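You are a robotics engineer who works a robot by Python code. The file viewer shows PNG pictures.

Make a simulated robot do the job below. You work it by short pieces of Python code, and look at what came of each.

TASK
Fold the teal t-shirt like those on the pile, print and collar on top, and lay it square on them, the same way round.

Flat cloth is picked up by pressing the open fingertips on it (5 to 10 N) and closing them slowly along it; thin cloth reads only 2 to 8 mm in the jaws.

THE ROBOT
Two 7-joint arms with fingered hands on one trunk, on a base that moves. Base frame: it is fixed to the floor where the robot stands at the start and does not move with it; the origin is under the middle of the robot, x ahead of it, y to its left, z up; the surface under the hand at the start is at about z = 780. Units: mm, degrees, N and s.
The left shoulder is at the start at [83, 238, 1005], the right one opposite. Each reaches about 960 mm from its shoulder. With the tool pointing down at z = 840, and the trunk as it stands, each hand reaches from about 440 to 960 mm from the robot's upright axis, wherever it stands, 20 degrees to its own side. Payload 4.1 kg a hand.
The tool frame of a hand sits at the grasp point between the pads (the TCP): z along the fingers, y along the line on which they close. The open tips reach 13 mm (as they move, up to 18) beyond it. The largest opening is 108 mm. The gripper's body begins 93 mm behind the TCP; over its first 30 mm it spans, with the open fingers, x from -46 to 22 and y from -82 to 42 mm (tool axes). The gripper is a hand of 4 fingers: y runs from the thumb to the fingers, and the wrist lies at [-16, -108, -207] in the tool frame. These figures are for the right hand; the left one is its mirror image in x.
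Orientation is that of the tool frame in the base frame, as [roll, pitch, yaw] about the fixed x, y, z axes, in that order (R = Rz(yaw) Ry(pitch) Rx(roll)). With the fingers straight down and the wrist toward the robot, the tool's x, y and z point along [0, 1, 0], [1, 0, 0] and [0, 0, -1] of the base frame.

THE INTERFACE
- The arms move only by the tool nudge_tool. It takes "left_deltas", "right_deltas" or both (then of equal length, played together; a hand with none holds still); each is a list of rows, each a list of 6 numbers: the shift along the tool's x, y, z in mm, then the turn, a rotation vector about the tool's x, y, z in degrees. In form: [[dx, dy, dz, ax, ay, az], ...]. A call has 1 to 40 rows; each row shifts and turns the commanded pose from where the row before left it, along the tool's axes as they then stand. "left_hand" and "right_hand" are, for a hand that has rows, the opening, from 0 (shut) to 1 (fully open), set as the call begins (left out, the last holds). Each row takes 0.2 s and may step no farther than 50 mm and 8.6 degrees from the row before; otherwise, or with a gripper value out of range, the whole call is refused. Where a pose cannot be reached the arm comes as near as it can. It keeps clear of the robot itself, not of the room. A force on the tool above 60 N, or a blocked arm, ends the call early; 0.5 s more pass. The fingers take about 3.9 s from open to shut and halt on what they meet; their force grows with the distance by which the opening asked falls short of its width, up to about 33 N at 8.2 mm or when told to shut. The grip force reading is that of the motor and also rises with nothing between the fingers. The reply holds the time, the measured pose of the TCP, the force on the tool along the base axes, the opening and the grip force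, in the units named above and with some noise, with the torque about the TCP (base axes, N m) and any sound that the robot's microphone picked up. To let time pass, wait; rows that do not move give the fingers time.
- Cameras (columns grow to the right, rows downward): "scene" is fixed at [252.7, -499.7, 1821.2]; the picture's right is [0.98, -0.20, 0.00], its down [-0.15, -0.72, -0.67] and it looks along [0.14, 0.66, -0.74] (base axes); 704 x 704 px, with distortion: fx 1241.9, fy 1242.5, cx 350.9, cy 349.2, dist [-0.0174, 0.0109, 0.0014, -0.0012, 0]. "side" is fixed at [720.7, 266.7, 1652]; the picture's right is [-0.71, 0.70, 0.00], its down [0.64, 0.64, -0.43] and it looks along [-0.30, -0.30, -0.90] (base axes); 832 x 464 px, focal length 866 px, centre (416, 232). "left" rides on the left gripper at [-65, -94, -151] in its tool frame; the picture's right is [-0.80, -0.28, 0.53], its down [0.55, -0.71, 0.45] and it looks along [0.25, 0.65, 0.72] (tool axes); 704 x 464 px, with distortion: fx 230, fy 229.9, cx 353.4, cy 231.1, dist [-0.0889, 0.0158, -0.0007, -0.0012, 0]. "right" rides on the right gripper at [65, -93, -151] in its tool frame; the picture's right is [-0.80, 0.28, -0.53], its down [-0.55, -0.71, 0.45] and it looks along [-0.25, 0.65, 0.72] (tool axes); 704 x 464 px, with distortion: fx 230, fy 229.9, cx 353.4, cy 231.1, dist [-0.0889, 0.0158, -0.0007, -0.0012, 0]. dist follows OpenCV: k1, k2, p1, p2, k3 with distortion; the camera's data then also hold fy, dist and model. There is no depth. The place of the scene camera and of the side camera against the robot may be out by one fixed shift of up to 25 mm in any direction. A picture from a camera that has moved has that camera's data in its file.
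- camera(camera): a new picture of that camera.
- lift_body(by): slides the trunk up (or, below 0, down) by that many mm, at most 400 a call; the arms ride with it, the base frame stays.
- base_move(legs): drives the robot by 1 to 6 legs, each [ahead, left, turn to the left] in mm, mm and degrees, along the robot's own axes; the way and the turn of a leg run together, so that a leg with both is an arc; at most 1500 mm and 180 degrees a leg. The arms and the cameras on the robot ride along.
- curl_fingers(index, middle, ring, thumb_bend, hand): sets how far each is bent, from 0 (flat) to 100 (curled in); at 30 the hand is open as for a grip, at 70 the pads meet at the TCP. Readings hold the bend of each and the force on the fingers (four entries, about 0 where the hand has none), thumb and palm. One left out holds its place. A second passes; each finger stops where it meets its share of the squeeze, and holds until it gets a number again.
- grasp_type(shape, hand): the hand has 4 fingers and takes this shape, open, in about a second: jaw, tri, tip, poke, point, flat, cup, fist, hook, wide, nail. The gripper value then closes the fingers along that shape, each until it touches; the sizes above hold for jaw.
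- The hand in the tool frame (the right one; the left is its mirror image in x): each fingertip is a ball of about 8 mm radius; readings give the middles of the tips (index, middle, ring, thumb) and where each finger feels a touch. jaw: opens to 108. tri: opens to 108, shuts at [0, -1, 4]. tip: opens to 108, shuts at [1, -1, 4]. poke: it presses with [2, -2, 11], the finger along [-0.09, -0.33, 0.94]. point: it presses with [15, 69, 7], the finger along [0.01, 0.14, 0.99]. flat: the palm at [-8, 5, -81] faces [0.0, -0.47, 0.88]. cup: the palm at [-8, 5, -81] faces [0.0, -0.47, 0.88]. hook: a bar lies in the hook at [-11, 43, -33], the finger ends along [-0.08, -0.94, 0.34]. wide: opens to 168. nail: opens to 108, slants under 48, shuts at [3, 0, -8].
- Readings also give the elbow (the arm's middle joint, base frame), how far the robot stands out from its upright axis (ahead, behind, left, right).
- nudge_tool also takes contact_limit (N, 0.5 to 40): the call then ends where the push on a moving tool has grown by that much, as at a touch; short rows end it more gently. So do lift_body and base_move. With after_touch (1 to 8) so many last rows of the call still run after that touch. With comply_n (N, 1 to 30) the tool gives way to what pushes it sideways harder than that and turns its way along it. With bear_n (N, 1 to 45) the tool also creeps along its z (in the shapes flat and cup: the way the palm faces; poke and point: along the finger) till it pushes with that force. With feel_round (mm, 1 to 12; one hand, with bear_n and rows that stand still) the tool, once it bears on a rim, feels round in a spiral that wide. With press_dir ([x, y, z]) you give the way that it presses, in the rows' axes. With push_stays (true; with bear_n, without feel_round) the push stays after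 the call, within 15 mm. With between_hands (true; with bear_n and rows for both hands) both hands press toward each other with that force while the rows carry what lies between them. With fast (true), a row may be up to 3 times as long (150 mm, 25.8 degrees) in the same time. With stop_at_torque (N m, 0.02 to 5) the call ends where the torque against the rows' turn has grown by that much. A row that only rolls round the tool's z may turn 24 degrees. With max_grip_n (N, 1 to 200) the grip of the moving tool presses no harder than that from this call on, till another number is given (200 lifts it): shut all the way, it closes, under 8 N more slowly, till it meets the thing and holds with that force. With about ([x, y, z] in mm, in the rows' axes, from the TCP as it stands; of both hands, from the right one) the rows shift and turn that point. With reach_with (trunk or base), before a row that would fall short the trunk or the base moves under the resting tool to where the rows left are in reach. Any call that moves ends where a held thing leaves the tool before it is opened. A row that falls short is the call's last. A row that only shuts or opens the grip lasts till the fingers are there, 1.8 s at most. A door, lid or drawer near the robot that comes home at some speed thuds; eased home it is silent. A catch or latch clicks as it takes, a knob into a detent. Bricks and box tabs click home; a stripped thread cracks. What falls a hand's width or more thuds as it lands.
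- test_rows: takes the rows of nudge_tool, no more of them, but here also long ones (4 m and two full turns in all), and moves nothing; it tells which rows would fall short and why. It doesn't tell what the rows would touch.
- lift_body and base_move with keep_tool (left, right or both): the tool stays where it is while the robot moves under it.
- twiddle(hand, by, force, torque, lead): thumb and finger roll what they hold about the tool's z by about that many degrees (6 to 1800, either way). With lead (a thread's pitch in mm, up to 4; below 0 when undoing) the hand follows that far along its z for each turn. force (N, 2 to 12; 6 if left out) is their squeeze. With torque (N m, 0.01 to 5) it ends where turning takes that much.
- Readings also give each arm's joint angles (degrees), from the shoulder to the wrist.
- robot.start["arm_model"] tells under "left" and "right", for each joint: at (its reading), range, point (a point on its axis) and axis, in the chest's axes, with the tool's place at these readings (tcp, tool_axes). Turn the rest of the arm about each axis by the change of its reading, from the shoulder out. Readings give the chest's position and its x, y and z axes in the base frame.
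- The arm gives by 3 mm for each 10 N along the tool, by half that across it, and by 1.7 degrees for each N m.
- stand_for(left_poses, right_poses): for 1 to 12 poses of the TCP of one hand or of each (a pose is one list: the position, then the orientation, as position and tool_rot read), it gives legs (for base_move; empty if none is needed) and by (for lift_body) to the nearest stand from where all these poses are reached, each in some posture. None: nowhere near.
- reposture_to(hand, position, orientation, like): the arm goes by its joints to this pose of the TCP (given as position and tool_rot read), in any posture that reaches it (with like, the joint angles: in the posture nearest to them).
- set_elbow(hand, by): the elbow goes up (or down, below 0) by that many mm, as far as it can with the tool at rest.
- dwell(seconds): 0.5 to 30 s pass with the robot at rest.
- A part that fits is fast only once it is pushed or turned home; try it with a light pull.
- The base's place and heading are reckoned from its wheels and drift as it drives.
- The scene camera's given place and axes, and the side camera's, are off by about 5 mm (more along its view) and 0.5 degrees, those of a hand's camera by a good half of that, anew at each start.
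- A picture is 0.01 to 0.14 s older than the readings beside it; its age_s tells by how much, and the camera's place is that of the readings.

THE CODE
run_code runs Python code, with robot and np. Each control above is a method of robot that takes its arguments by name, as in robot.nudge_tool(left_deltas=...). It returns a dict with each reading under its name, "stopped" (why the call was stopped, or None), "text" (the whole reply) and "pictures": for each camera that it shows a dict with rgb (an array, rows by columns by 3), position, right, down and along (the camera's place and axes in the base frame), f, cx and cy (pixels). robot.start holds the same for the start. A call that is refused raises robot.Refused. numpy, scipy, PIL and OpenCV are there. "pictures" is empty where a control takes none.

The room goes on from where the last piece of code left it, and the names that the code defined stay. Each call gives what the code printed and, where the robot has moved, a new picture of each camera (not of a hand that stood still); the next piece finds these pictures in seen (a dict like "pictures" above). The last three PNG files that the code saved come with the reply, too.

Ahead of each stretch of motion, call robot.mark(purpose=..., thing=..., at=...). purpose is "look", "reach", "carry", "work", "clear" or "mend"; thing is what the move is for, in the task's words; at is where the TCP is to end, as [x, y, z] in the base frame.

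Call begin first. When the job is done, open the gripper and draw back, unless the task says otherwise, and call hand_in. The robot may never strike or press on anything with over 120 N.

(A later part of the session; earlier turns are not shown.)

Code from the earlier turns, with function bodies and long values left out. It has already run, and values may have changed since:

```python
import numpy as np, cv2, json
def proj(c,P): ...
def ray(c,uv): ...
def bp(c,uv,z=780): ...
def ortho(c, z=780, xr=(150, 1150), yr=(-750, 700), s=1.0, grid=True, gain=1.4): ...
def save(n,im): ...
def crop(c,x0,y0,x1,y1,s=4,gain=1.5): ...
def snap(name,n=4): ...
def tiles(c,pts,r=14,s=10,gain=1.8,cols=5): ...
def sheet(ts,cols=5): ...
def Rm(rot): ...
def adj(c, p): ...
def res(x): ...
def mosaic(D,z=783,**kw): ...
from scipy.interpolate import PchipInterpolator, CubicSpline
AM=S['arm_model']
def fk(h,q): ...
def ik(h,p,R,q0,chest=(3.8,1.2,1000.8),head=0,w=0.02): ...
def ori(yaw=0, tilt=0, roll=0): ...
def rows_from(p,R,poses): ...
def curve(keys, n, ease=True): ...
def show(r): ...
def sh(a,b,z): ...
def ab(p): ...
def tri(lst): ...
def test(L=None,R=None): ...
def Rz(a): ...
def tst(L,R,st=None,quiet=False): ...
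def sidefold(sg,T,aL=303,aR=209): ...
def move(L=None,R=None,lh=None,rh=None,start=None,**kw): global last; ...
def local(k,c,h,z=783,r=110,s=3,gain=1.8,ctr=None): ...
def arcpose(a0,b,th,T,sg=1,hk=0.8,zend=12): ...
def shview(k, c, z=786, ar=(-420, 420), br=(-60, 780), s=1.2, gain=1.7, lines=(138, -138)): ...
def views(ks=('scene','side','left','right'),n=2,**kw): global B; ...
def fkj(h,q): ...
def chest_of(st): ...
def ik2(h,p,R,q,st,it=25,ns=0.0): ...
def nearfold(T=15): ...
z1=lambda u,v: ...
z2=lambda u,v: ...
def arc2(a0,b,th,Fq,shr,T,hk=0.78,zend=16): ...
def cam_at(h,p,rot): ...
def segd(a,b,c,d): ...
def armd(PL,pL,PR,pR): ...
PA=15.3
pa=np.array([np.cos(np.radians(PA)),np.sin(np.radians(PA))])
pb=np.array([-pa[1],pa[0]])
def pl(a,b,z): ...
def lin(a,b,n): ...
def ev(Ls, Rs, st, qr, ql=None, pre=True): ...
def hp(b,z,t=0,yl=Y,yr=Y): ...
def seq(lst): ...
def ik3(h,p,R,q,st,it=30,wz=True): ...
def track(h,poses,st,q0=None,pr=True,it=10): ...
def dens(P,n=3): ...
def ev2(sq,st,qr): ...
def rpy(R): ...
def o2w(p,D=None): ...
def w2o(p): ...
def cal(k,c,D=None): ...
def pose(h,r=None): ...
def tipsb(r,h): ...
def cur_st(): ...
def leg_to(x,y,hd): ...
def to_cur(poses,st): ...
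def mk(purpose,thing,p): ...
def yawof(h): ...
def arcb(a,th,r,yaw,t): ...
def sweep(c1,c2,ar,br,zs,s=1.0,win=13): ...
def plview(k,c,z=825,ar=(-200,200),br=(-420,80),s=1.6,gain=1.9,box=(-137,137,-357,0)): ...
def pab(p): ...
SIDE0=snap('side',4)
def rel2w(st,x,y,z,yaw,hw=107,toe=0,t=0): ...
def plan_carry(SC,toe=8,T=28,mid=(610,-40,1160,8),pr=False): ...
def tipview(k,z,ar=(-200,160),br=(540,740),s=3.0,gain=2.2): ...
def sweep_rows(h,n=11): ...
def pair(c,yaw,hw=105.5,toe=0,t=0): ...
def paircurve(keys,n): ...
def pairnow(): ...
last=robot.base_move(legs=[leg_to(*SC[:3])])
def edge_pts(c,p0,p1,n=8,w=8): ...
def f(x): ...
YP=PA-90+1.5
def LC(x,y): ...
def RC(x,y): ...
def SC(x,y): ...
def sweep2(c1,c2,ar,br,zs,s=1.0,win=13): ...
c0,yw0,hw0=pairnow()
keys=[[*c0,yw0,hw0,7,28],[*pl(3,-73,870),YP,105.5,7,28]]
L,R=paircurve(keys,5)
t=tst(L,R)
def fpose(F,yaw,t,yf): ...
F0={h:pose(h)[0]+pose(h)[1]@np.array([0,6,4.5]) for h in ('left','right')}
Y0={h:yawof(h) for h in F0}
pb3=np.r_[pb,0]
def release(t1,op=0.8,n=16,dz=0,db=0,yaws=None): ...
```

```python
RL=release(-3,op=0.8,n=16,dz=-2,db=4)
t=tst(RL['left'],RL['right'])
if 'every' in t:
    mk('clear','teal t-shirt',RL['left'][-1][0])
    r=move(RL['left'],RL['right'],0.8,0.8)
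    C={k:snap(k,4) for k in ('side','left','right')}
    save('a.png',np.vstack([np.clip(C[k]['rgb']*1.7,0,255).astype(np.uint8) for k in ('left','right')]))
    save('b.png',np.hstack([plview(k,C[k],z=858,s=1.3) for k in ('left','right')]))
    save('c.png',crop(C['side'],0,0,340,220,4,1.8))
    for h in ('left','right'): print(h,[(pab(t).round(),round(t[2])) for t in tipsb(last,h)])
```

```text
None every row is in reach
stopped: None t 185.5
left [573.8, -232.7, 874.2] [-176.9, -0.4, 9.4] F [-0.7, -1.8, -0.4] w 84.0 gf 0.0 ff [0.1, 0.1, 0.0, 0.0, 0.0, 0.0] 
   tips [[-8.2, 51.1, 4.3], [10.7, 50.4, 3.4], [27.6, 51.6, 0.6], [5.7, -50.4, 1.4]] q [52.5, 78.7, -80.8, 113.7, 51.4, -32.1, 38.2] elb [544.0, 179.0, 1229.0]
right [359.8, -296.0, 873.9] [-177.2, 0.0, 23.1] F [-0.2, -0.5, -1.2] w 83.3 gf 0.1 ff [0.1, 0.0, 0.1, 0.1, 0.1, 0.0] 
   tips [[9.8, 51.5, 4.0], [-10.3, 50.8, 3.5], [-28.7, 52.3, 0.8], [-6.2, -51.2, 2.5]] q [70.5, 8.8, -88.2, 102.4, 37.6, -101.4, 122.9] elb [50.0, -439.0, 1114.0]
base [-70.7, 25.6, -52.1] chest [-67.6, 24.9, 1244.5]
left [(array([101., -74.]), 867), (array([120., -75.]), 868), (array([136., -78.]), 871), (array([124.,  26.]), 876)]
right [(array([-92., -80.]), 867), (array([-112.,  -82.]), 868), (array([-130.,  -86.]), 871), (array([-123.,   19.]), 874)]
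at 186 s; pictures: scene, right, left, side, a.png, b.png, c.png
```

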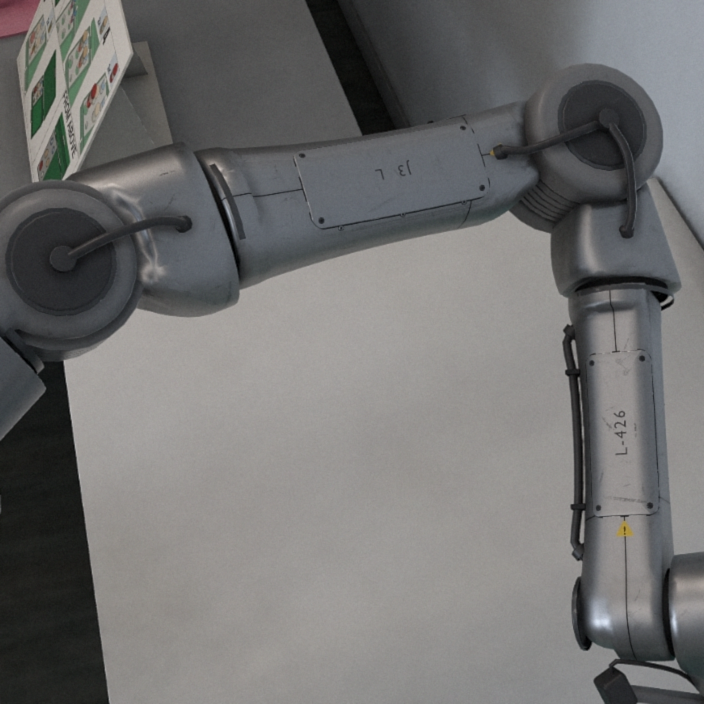

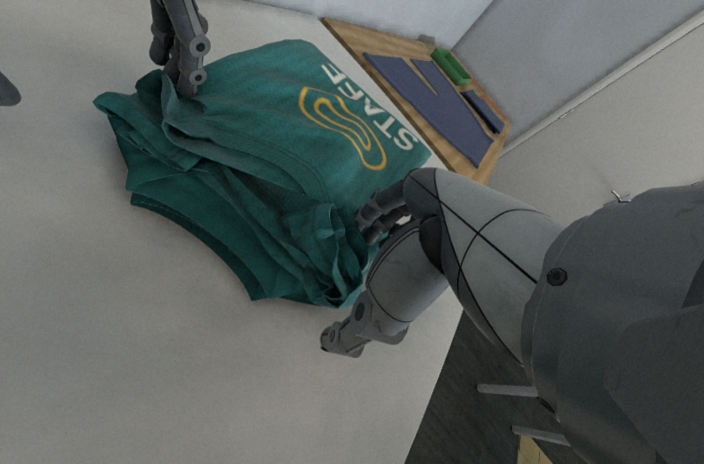

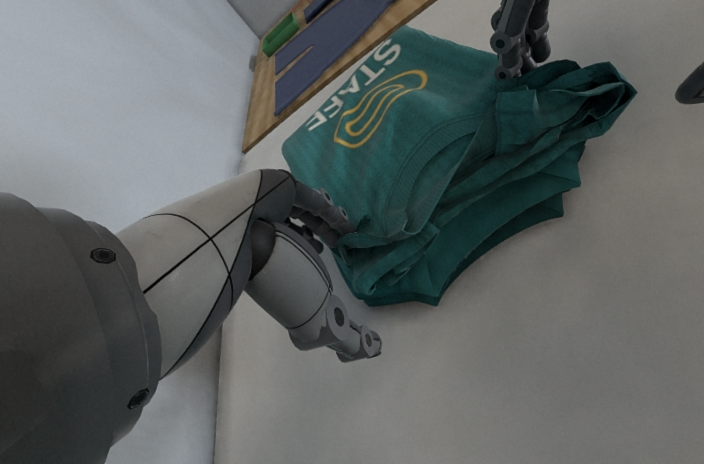

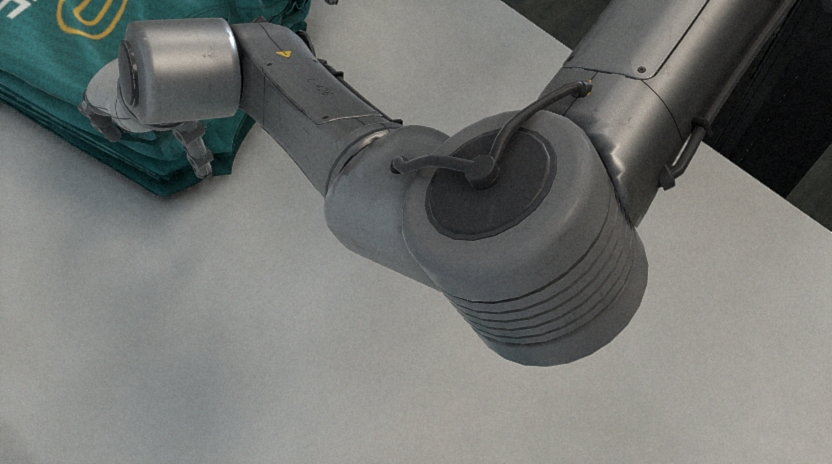

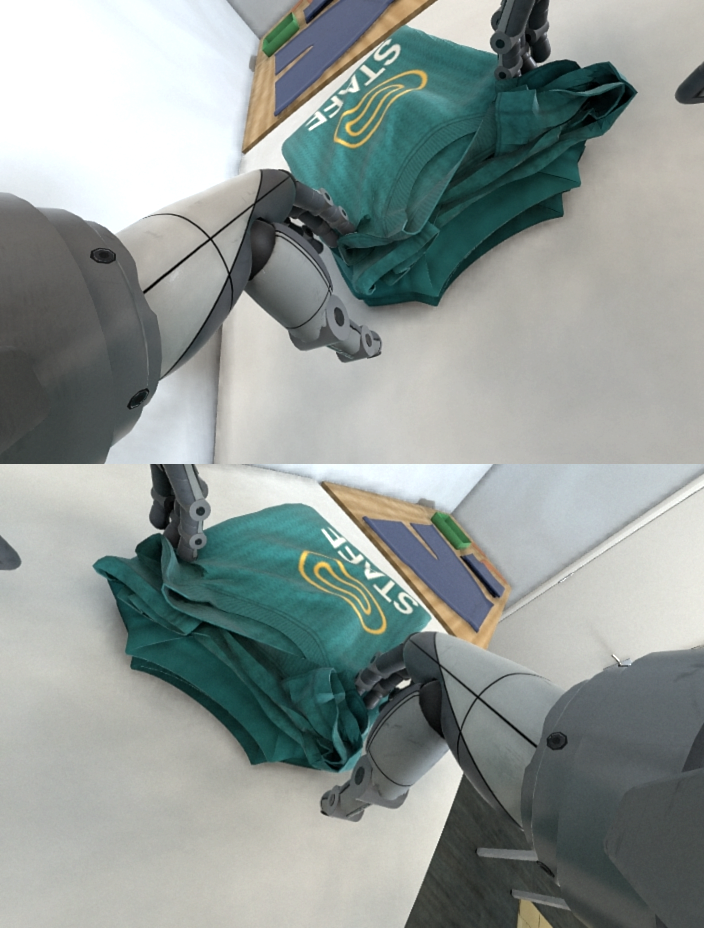

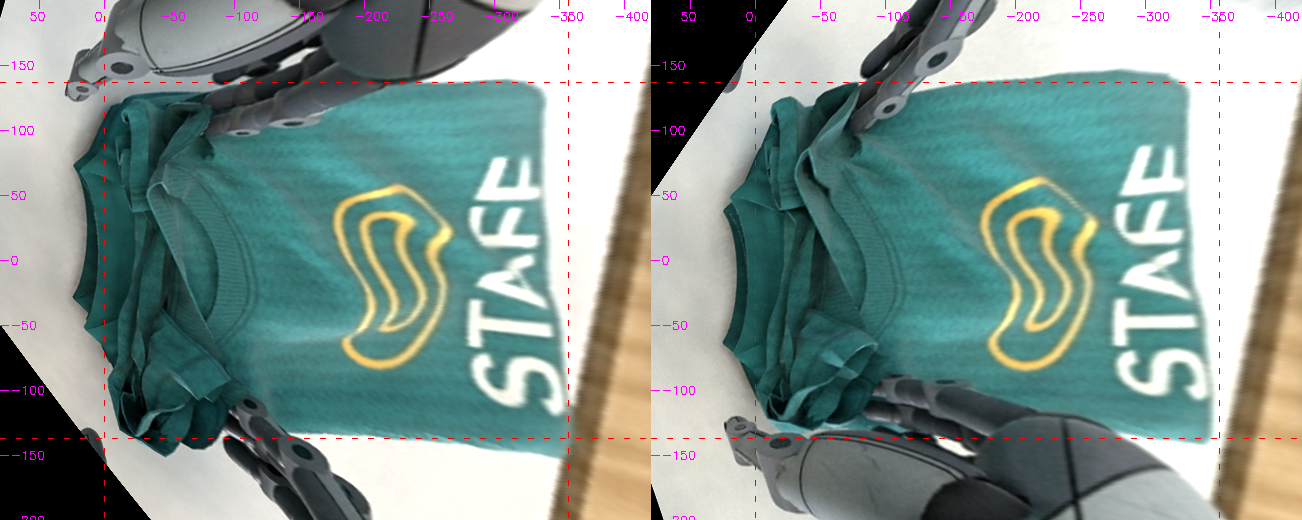

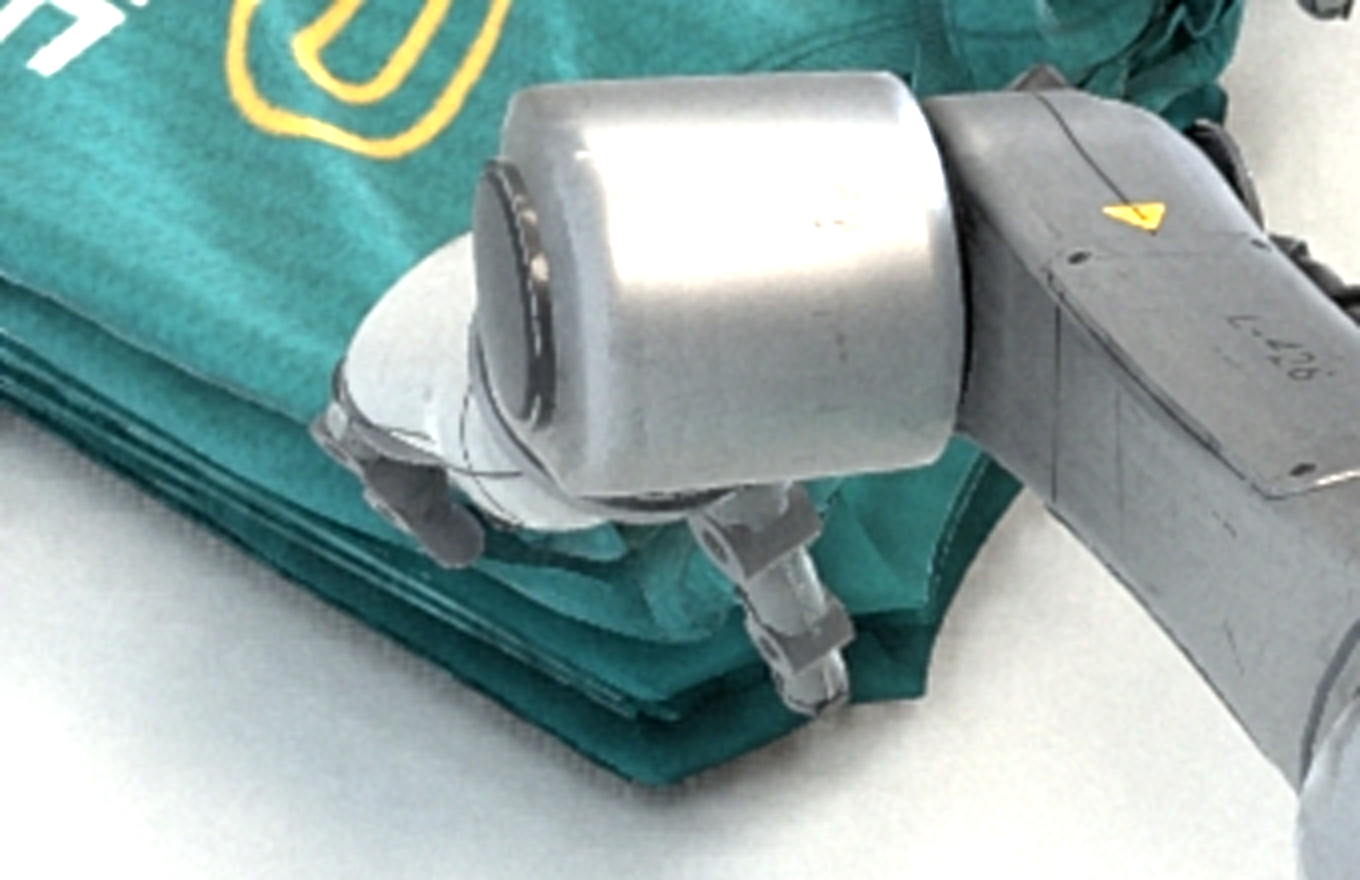

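```python
save('a.png',crop(C['left'],310,40,660,330,4,1.9))
save('b.png',crop(C['right'],80,40,430,330,4,1.9))
cl,cr,cs=[cal(k,C[k]) for k in ('left','right','side')]
Hh,Sc,As,Bs=sweep2(cl,cr,(-150,150),(-360,20),np.arange(810,930,1.5),win=9)
print('     '+' '.join('%4d'%b for b in Bs[::15]))
for i in range(0,len(As),15): print('%4d '%As[i]+' '.join(('%4d'%Hh[i,j] if Sc[i,j]>0.72 else '   .') for j in range(0,len(Bs),15)))
save('c.png',np.hstack([plview(k,C[k],z=865,s=3.2,ar=(-170,170),br=(-160,40),gain=2.2) for k in ('left','right')]))
```

```text
20    5  -10  -25  -40  -55  -70  -85 -100 -115 -130 -145 -160 -175 -190 -205 -220 -235 -250 -265 -280 -295 -310 -325 -340 -355
 150    .    .    .    .    .  835    .    .    .    .  849  846    .    .    .  903  897    .  903  847  867  865  864  861  858  900
 135    .    .    .  855    .    .  865    .    .    .    .    .    .  853  852    .  897  849  871  870  867  865  862  859  820  855
 120  810  816    .    .    .    .    .    .    .    .    .    .    .    .    .    .    .  871  871  870  868  867  864  816  820  912
 105  846  814    .    .    .  867    .    .    .    .  891    .    .    .  811  868    .    .  873  924  849  880  874  868  817  847
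  90  810    .    .  870  868  865    .    .    .    .    .  906  843  868  865  865  867  868  891  892  888  882  876  870  862  814
  75    .    .    .    .    .    .    .  870  864  880    .  862  868    .    .  864  862  906  901  894  888  927  927  927  862  856
  60  843    .  822    .    .    .    .  858  862  864    .    .  859  862  868  918  913  859  877  829  826  823  876  870  907  838
  45  810    .  810  816    .    .  852    .    .    .    .    .  858  861  864  919  913  859  856  895  865  867  865  868    .  889
  30  810    .  814    .  871    .  849  846  846    .    .    .  858    .  862  861  862  907    .  874  871  870  865  870  864  850
  15  816    .  810  864  873    .    .  844  841    .    .  862    .    .  846  841  840  837  832  895  889  861  862    .  864  888
   0  829  817  868  810  873  871    .  846  835  826  834  925  838    .  853  852  850  850  849  867  867  912  907  904  901  894
 -15  810  810  843  862  876  877  882    .  892    .    .  862  861    .  859  858  856  853  852  847  921  915  906  901  900  892
 -30  810  843  855  868    .    .    .  867    .    .  862    .  868    .    .  817  877  894  892  925  921  862  864  901  895  892
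 -45  810  835  826  867  864    .    .    .    .  864  862  868  865  870    .    .  870  868  925  922  919  862  865  906  901  888
 -60    .    .  868    .    .    .    .    .    .    .  859  859  859    .    .    .  861  864  927  922  918  862  867  906  901  864
 -75  810    .    .    .  880    .    .    .  877  861    .  858    .  855  852  853  858  861  859    .  861  868  867  901  897  892
 -90  843    .    .    .    .    .    .    .    .    .    .    .    .    .    .  855  858  858  859    .  873  906  810    .  895  862
-105  837  816    .  879  882    .    .    .    .    .  877  874    .    .    .  832    .    .    .  867  865  904  838    .    .  888
-120  810    .    .  877    .    .    .  871    .    .  879    .    .  865  856    .    .    .    .  873  871  871  871    .  871  810
-135    .    .    .    .    .    .    .    .    .    .    .    .  847    .    .  813    .  826    .  873  870  870  868    .  858  861
at 186 s; pictures: a.png, b.png, c.png
```

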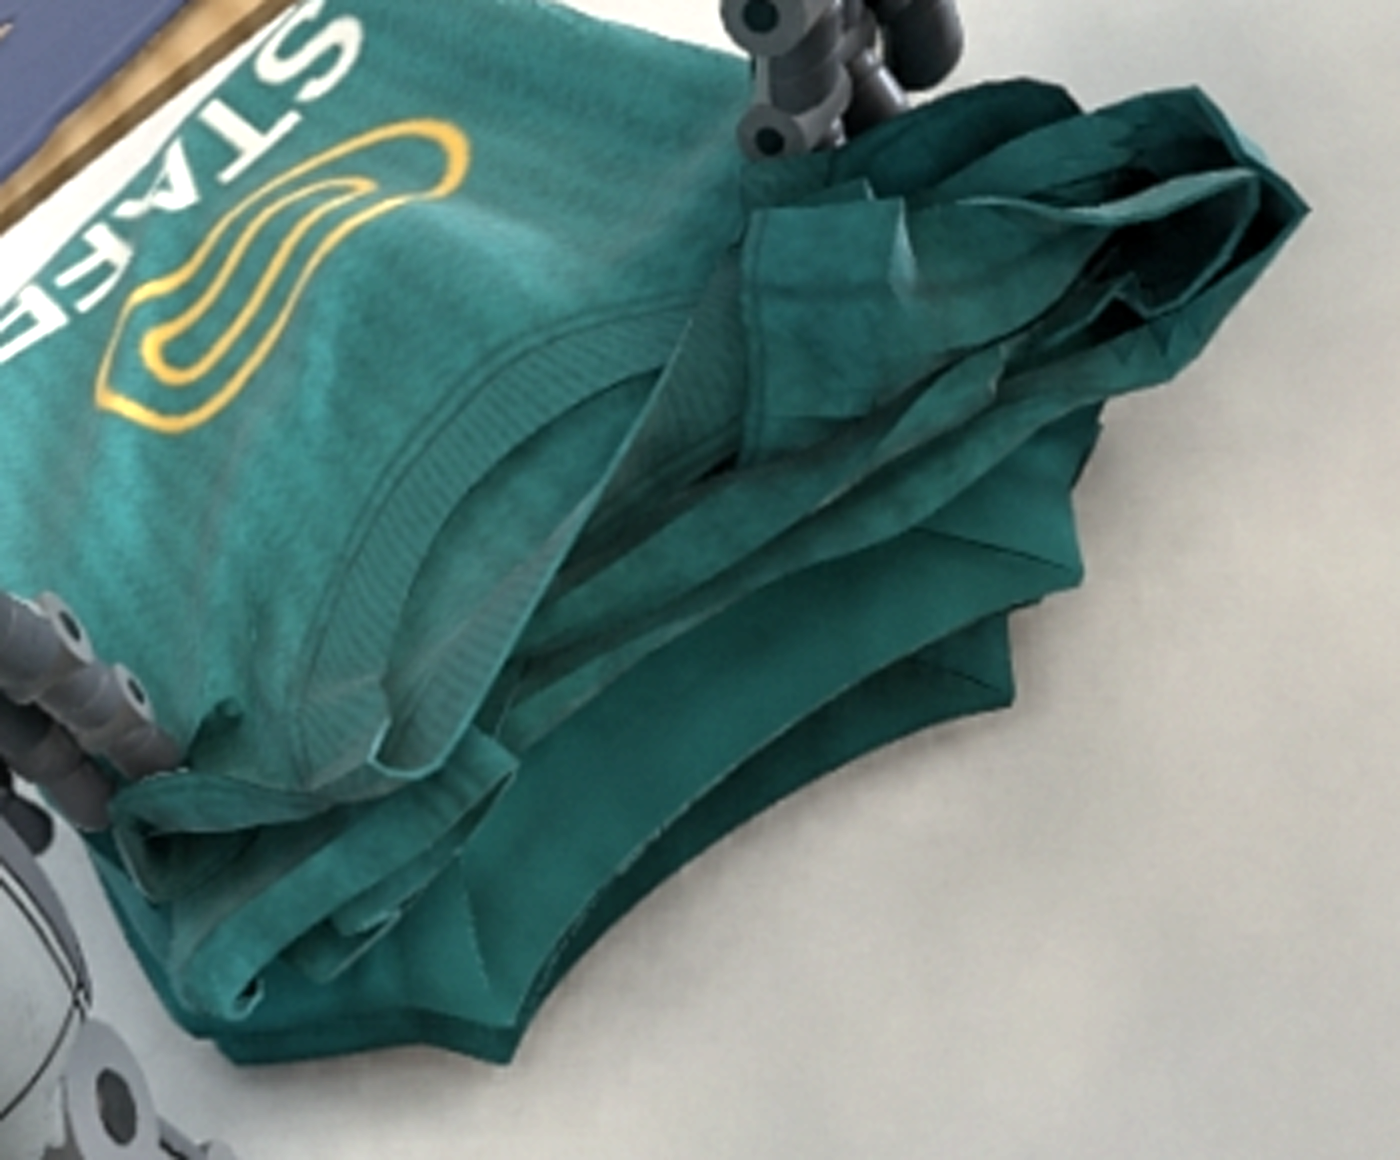

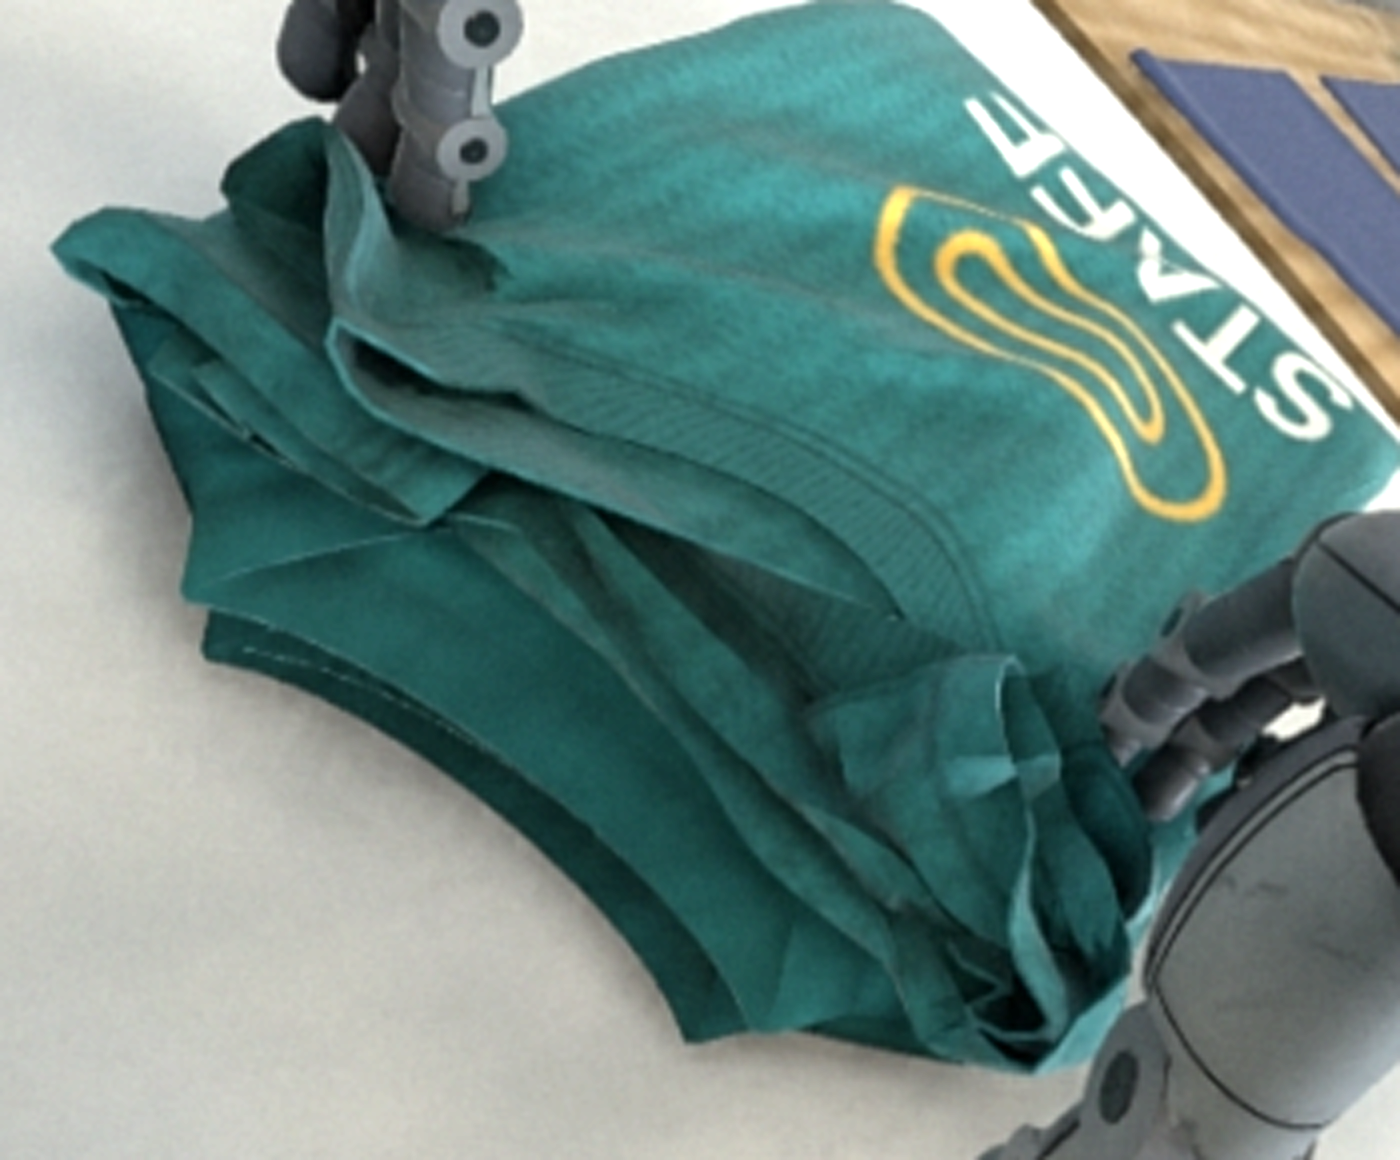

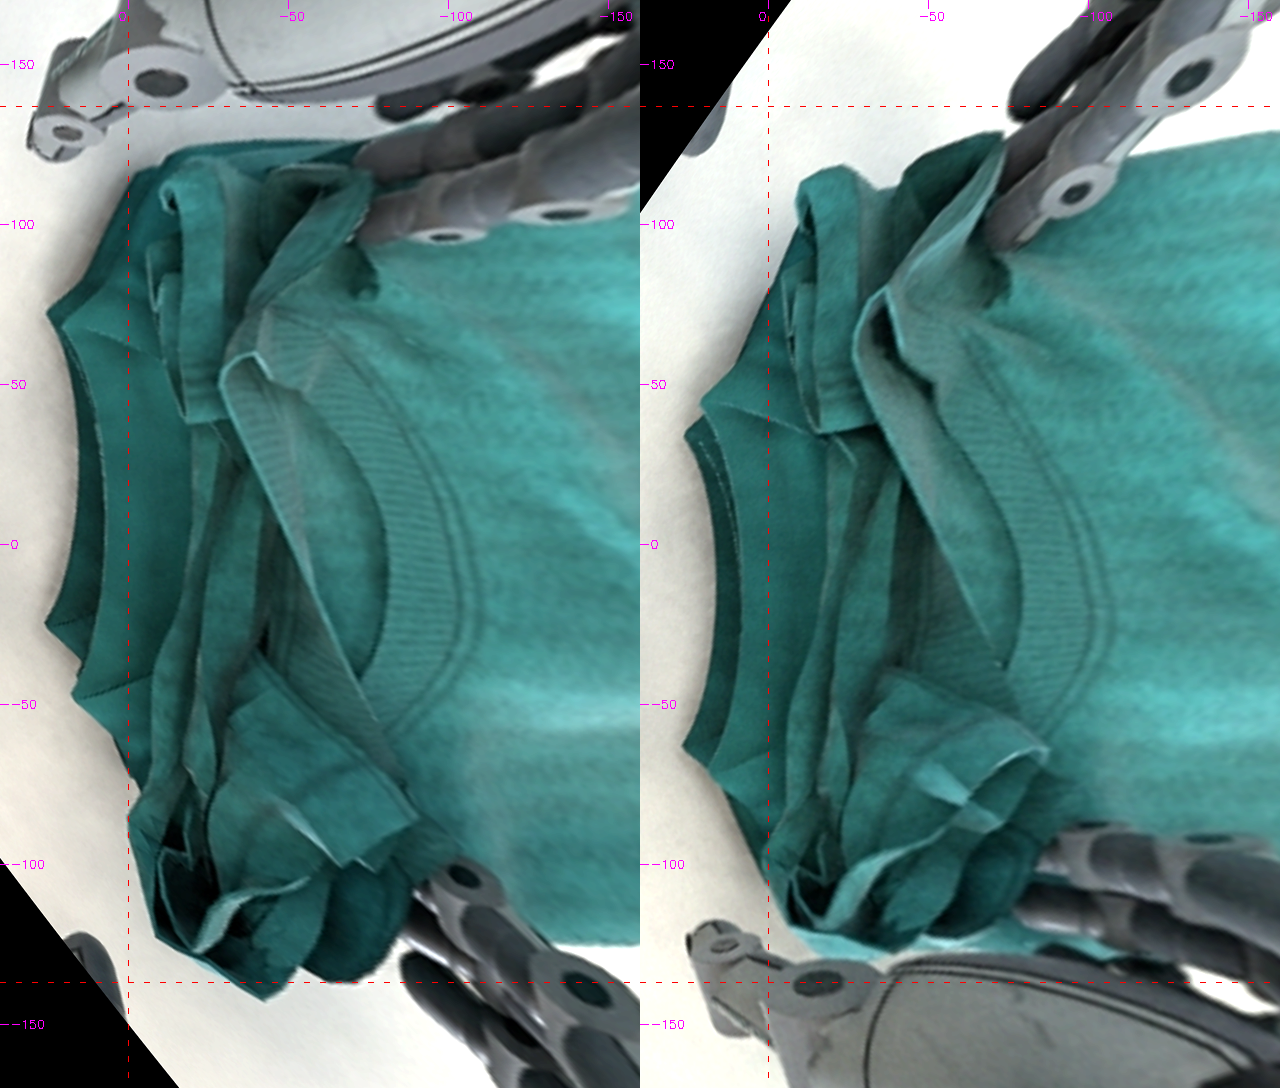

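```python
def LC(x,y): return (310+(x+.5)/4-.5,40+(y+.5)/4-.5)
def RC(x,y): return (80+(x+.5)/4-.5,40+(y+.5)/4-.5)
pts={'flaptop':(LC(752,210),RC(1008,658)),'flapbase':(LC(740,465),RC(810,715)),'flap2':(LC(902,200),RC(1020,765)),'flap3':(LC(865,182),RC(1058,765)),'flap4':(LC(910,295),RC(950,780)),
'ctipL':(LC(372,760),RC(340,322)),'ctipLb':(LC(420,778),RC(335,365)),'peakR':(LC(1307,207),RC(1030,1072)),'peakR2':(LC(1195,88),RC(1128,985)),'peak3':(LC(1252,178),RC(1050,1035)),'shR':(LC(1030,80),RC(1150,880)),
'hemL':(LC(515,768),RC(428,522)),'hemLc':(LC(245,1010),RC(52,250)),'shL':(LC(120,805),RC(330,125)),'shL2':(LC(160,900),RC(225,190)),'nick':(LC(235,705),RC(500,275)),
'logoS':(LC(465,150),RC(1195,518)),'logoF':(LC(102,400),RC(900,190)),'logoF2':(LC(135,295),RC(1035,225)),'Ftop':(LC(2,355),RC(968,98)),'collar':(LC(385,665),RC(520,395)),'hemmid':(LC(1000,350),RC(893,905))}
for n,(u,v) in pts.items():
    P,e=tri([(cl,np.array(u)),(cr,np.array(v))]);print(n,pab(P).round(),P[2].round(),e)
```

```text
flaptop [-63. -65.] 890.0 [array([1.3, 1.5]), array([ 1.1, -1.4])]
flapbase [-39. -46.] 854.0 [array([0.8, 0.9]), array([ 0.7, -0.9])]
flap2 [-78. -46.] 888.0 [array([0.7, 0.8]), array([ 0.6, -0.7])]
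flap3 [-86. -60.] 880.0 [array([1.6, 1.7]), array([ 1.3, -1.7])]
flap4 [-70. -37.] 879.0 [array([-0.7, -0.8]), array([-0.6,  0.7])]
ctipL [ 59. -22.] 890.0 [array([0.6, 0.7]), array([ 0.7, -0.7])]
ctipLb [ 54. -16.] 887.0 [array([-0.2, -0.2]), array([-0.2,  0.2])]
peakR [-117.   -5.] 870.0 [array([1.8, 1.1]), array([ 0.9, -1.4])]
peakR2 [-123.  -30.] 880.0 [array([2.6, 2. ]), array([ 1.5, -2.2])]
peak3 [-116.  -13.] 874.0 [array([2.5, 1.6]), array([ 1.4, -2. ])]
shR [-117.  -53.] 881.0 [array([2.2, 2.2]), array([ 1.6, -2.1])]
hemL [ 38. -20.] 859.0 [array([0.5, 0.6]), array([ 0.6, -0.6])]
hemLc [108.  -8.] 870.0 [array([0.3, 0.4]), array([ 0.5, -0.3])]
shL [108. -60.] 881.0 [array([-0.2, -0.2]), array([-0.2,  0.3])]
shL2 [114. -42.] 867.0 [array([0.4, 0.4]), array([ 0.4, -0.4])]
nick [ 77. -73.] 865.0 [array([0.5, 0.5]), array([ 0.4, -0.5])]
logoS [ -81. -203.] 852.0 [array([0.1, 0.1]), array([ 0.1, -0.1])]
logoF [  56. -203.] 869.0 [array([1., 1.]), array([ 0.8, -1.2])]
logoF2 [  25. -241.] 869.0 [array([0.2, 0.2]), array([ 0.2, -0.2])]
Ftop [  73. -263.] 876.0 [array([0.2, 0.2]), array([ 0.1, -0.2])]
collar [ 45. -49.] 872.0 [array([1.4, 1.5]), array([ 1.3, -1.6])]
hemmid [-77. -20.] 865.0 [array([3.8, 3. ]), array([ 2.5, -3.5])]
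at 186 s; pictures: none, as the robot has not moved
```

```python
def fnow(h):
    p,R=pose(h);T=np.array(last[h+'_fingertips']);yf=T[:2,1].mean()
    return p+R@np.array([0,yf,4.5]),yf
def tiltof(h): 
    R=pose(h)[1];y=R[:,1];return np.degrees(np.arcsin(y[2]))
def fcurve(h,keys,n,op=None,ease=0.5):
    # keys: [a,b,z,yaw,tilt] of the finger point; start is the present pose
    F,yf0=fnow(h);K=np.array([[*pab(F),F[2],yawof(h),tiltof(h)]]+keys,float)
    d=np.maximum(np.linalg.norm(np.diff(K[:,:3],axis=0),axis=1),np.abs(np.diff(K[:,3:],axis=0)).max(1)*1.5);s=np.r_[0,np.cumsum(d)]/d.sum()
    u=np.arange(1,n+1)/n;u=np.clip((1-ease)*u+ease*(0.5-0.5*np.cos(np.pi*u)),0,1);V=PchipInterpolator(s,K)(u);P=[]
    for i,v in enumerate(V):
        yf=yf0
        if op is not None:
            tg=8+54*op;yf=yf0+np.clip(tg-yf0,-13.8*0.2*(i+1),13.8*0.2*(i+1))
        P.append(fpose(pl(*v[:3]),v[3],v[4],yf))
    return P
print([ (pab(fnow(h)[0]).round(),fnow(h)[0][2].round(),round(tiltof(h),1),round(yawof(h),1)) for h in ('left','right')])
Y=PA-90
for tl in (12,18):
    L=fcurve('left',[[101,-52,866,Y-8,tl*0.6],[94,-20,863,Y-10,tl],[92,22,858,Y-10,tl]],20,op=1)
    R=fcurve('right',[[-93,-58,866,Y+10,tl*0.6],[-88,-24,863,Y+10,tl],[-88,22,858,Y+10,tl]],20,op=1)
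    tst(L,R)
    _=track('left',L[6::6],cur_st());_=track('right',R[6::6],cur_st())
```

```text
[(array([109., -74.]), np.float64(867.0), np.float64(-3.1), np.float64(-80.1)), (array([-102.,  -81.]), np.float64(867.0), np.float64(-2.8), np.float64(-66.4))]
None every row is in reach
   l [ 563. -184.  860.] [ 31.  82. -68. 115.  28. -17.  47.] err 0 mg 29 elb [ 524.  259. 1199.]
   l [ 549. -150.  853.] [ 17.  83. -58. 116.  19. -11.  51.] err 0 mg 28 elb [ 503.  298. 1189.]
   l [ 541. -124.  850.] [  9.  85. -52. 118.  15. -10.  52.] err 0 mg 26 elb [ 491.  320. 1191.]
   r [ 362. -244.  860.] [  80.    1. -104.  104.   39. -102.  140.] err 0 mg 13 elb [ 112. -397. 1158.]
   r [ 355. -206.  853.] [  84.   -5. -108.  103.   43. -104.  148.] err 0 mg 11 elb [ 138. -359. 1172.]
   r [ 347. -177.  850.] [  86.   -9. -109.  103.   46. -104.  152.] err 0 mg 11 elb [ 151. -336. 1177.]
None every row is in reach
   l [ 563. -184.  856.] [ 22.  80. -60. 114.  22. -14.  49.] err 0 mg 30 elb [ 512.  275. 1174.]
   l [ 550. -152.  847.] [  6.  78. -47. 114.  13.  -7.  50.] err 0 mg 30 elb [ 483.  318. 1150.]
   l [ 541. -125.  843.] [ -1.  79. -42. 115.  11.  -5.  50.] err 0 mg 29 elb [ 468.  340. 1152.]
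   r [ 362. -245.  856.] [  79.   -0. -106.  102.   35. -105.  141.] err 0 mg 10 elb [ 114. -388. 1147.]
   r [ 355. -207.  847.] [  81.   -7. -111.  101.   38. -109.  148.] err 0 mg 6 elb [ 138. -346. 1149.]
   r [ 347. -178.  843.] [  82.  -11. -111.  101.   41. -110.  152.] err 0 mg 5 elb [ 148. -324. 1150.]
at 186 s; pictures: scene, side
```

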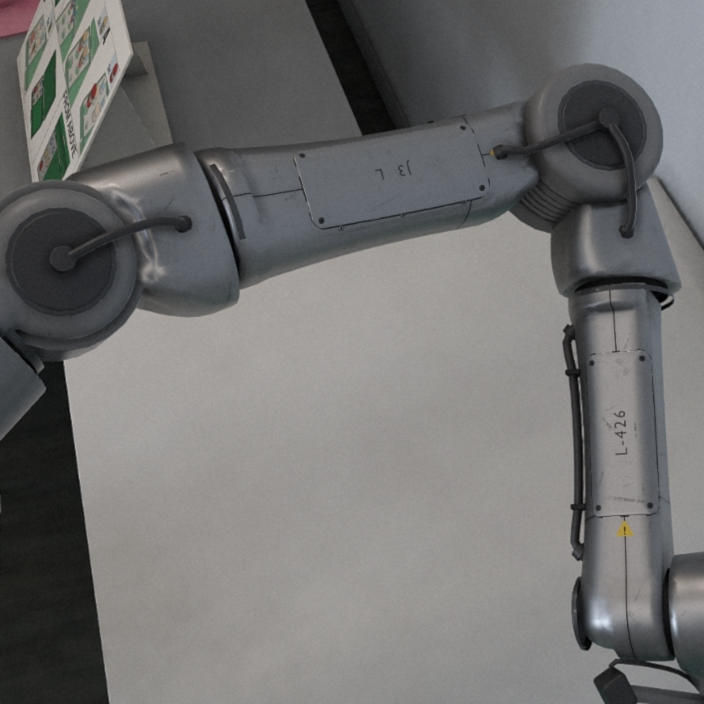

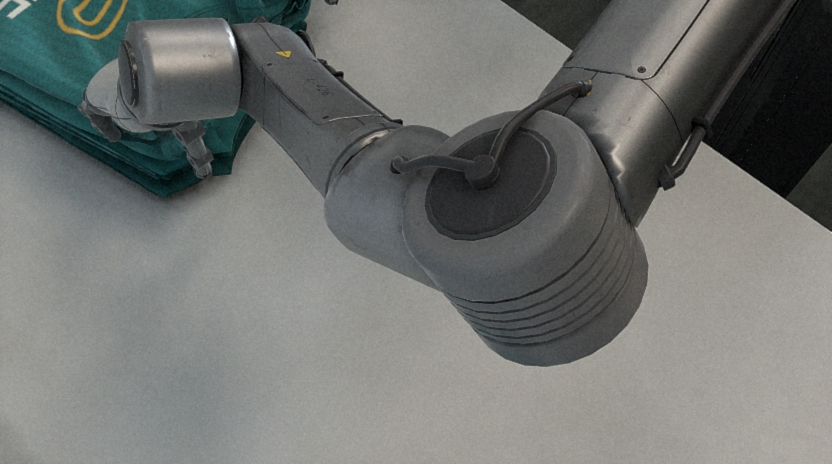

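```python
L=fcurve('left',[[101,-54,866,Y-8,7],[96,-33,864,Y-10,12]],10,op=1)
R=fcurve('right',[[-93,-60,866,Y+10,7],[-89,-38,865,Y+10,12]],10,op=1)
def look(z=862,zoom=True):
    global C,cl,cr,cs
    C={k:snap(k,4) for k in ('side','left','right')}
    cl,cr,cs=[cal(k,C[k]) for k in ('left','right','side')]
    save('a.png',np.hstack([plview(k,C[k],z=z,s=1.5,ar=(-190,190),br=(-400,60),gain=2.0) for k in ('left','right')]))
    save('b.png',np.hstack([plview(k,C[k],z=z,s=3.2,ar=(-170,170),br=(-160,40),gain=2.2) for k in ('left','right')]))
    save('c.png',crop(C['side'],0,0,340,220,4,1.8))
    for h in ('left','right'): print(h,[(pab(t).round(),round(t[2])) for t in tipsb(last,h)])
if 'every' in tst(L,R):
    mk('work','teal t-shirt',L[-1][0])
    r=move(L,R,1,1)
    look()
```

```text
None every row is in reach
stopped: None t 188.6
left [553.4, -185.0, 855.3] [168.4, 0.3, 4.9] F [-0.6, -2.7, 1.4] w 103.9 gf 0.1 ff [0.0, 0.1, 0.0, 0.1, 0.0, 0.1] 
   tips [[-8.7, 58.5, 3.3], [10.1, 62.3, 4.9], [27.9, 63.2, -1.3], [6.7, -60.7, 1.7]] q [24.1, 82.5, -62.6, 115.2, 23.2, -12.8, 48.8] elb [511.0, 267.0, 1190.0]
right [355.1, -241.5, 856.0] [168.2, 0.0, 24.8] F [-0.4, 1.3, -0.1] w 106.8 gf 0.1 ff [0.0, 0.0, 0.1, 0.1, 0.1, 0.0] 
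   tips [[8.6, 61.7, 3.9], [-9.3, 62.2, 4.4], [-28.6, 61.8, 1.4], [-7.3, -60.8, 2.0]] q [70.1, -0.5, -99.1, 101.1, 26.7, -110.6, 132.0] elb [81.0, -388.0, 1095.0]
base [-70.7, 25.6, -52.1] chest [-67.8, 25.8, 1244.1]
left [(array([ 88., -28.]), 864), (array([105., -35.]), 863), (array([123., -38.]), 869), (array([123.,  85.]), 841)]
right [(array([-81., -35.]), 865), (array([-98., -39.]), 864), (array([-118.,  -41.]), 867), (array([-117.,   80.]), 842)]
at 189 s; pictures: scene, right, left, side, a.png, b.png, c.png
```

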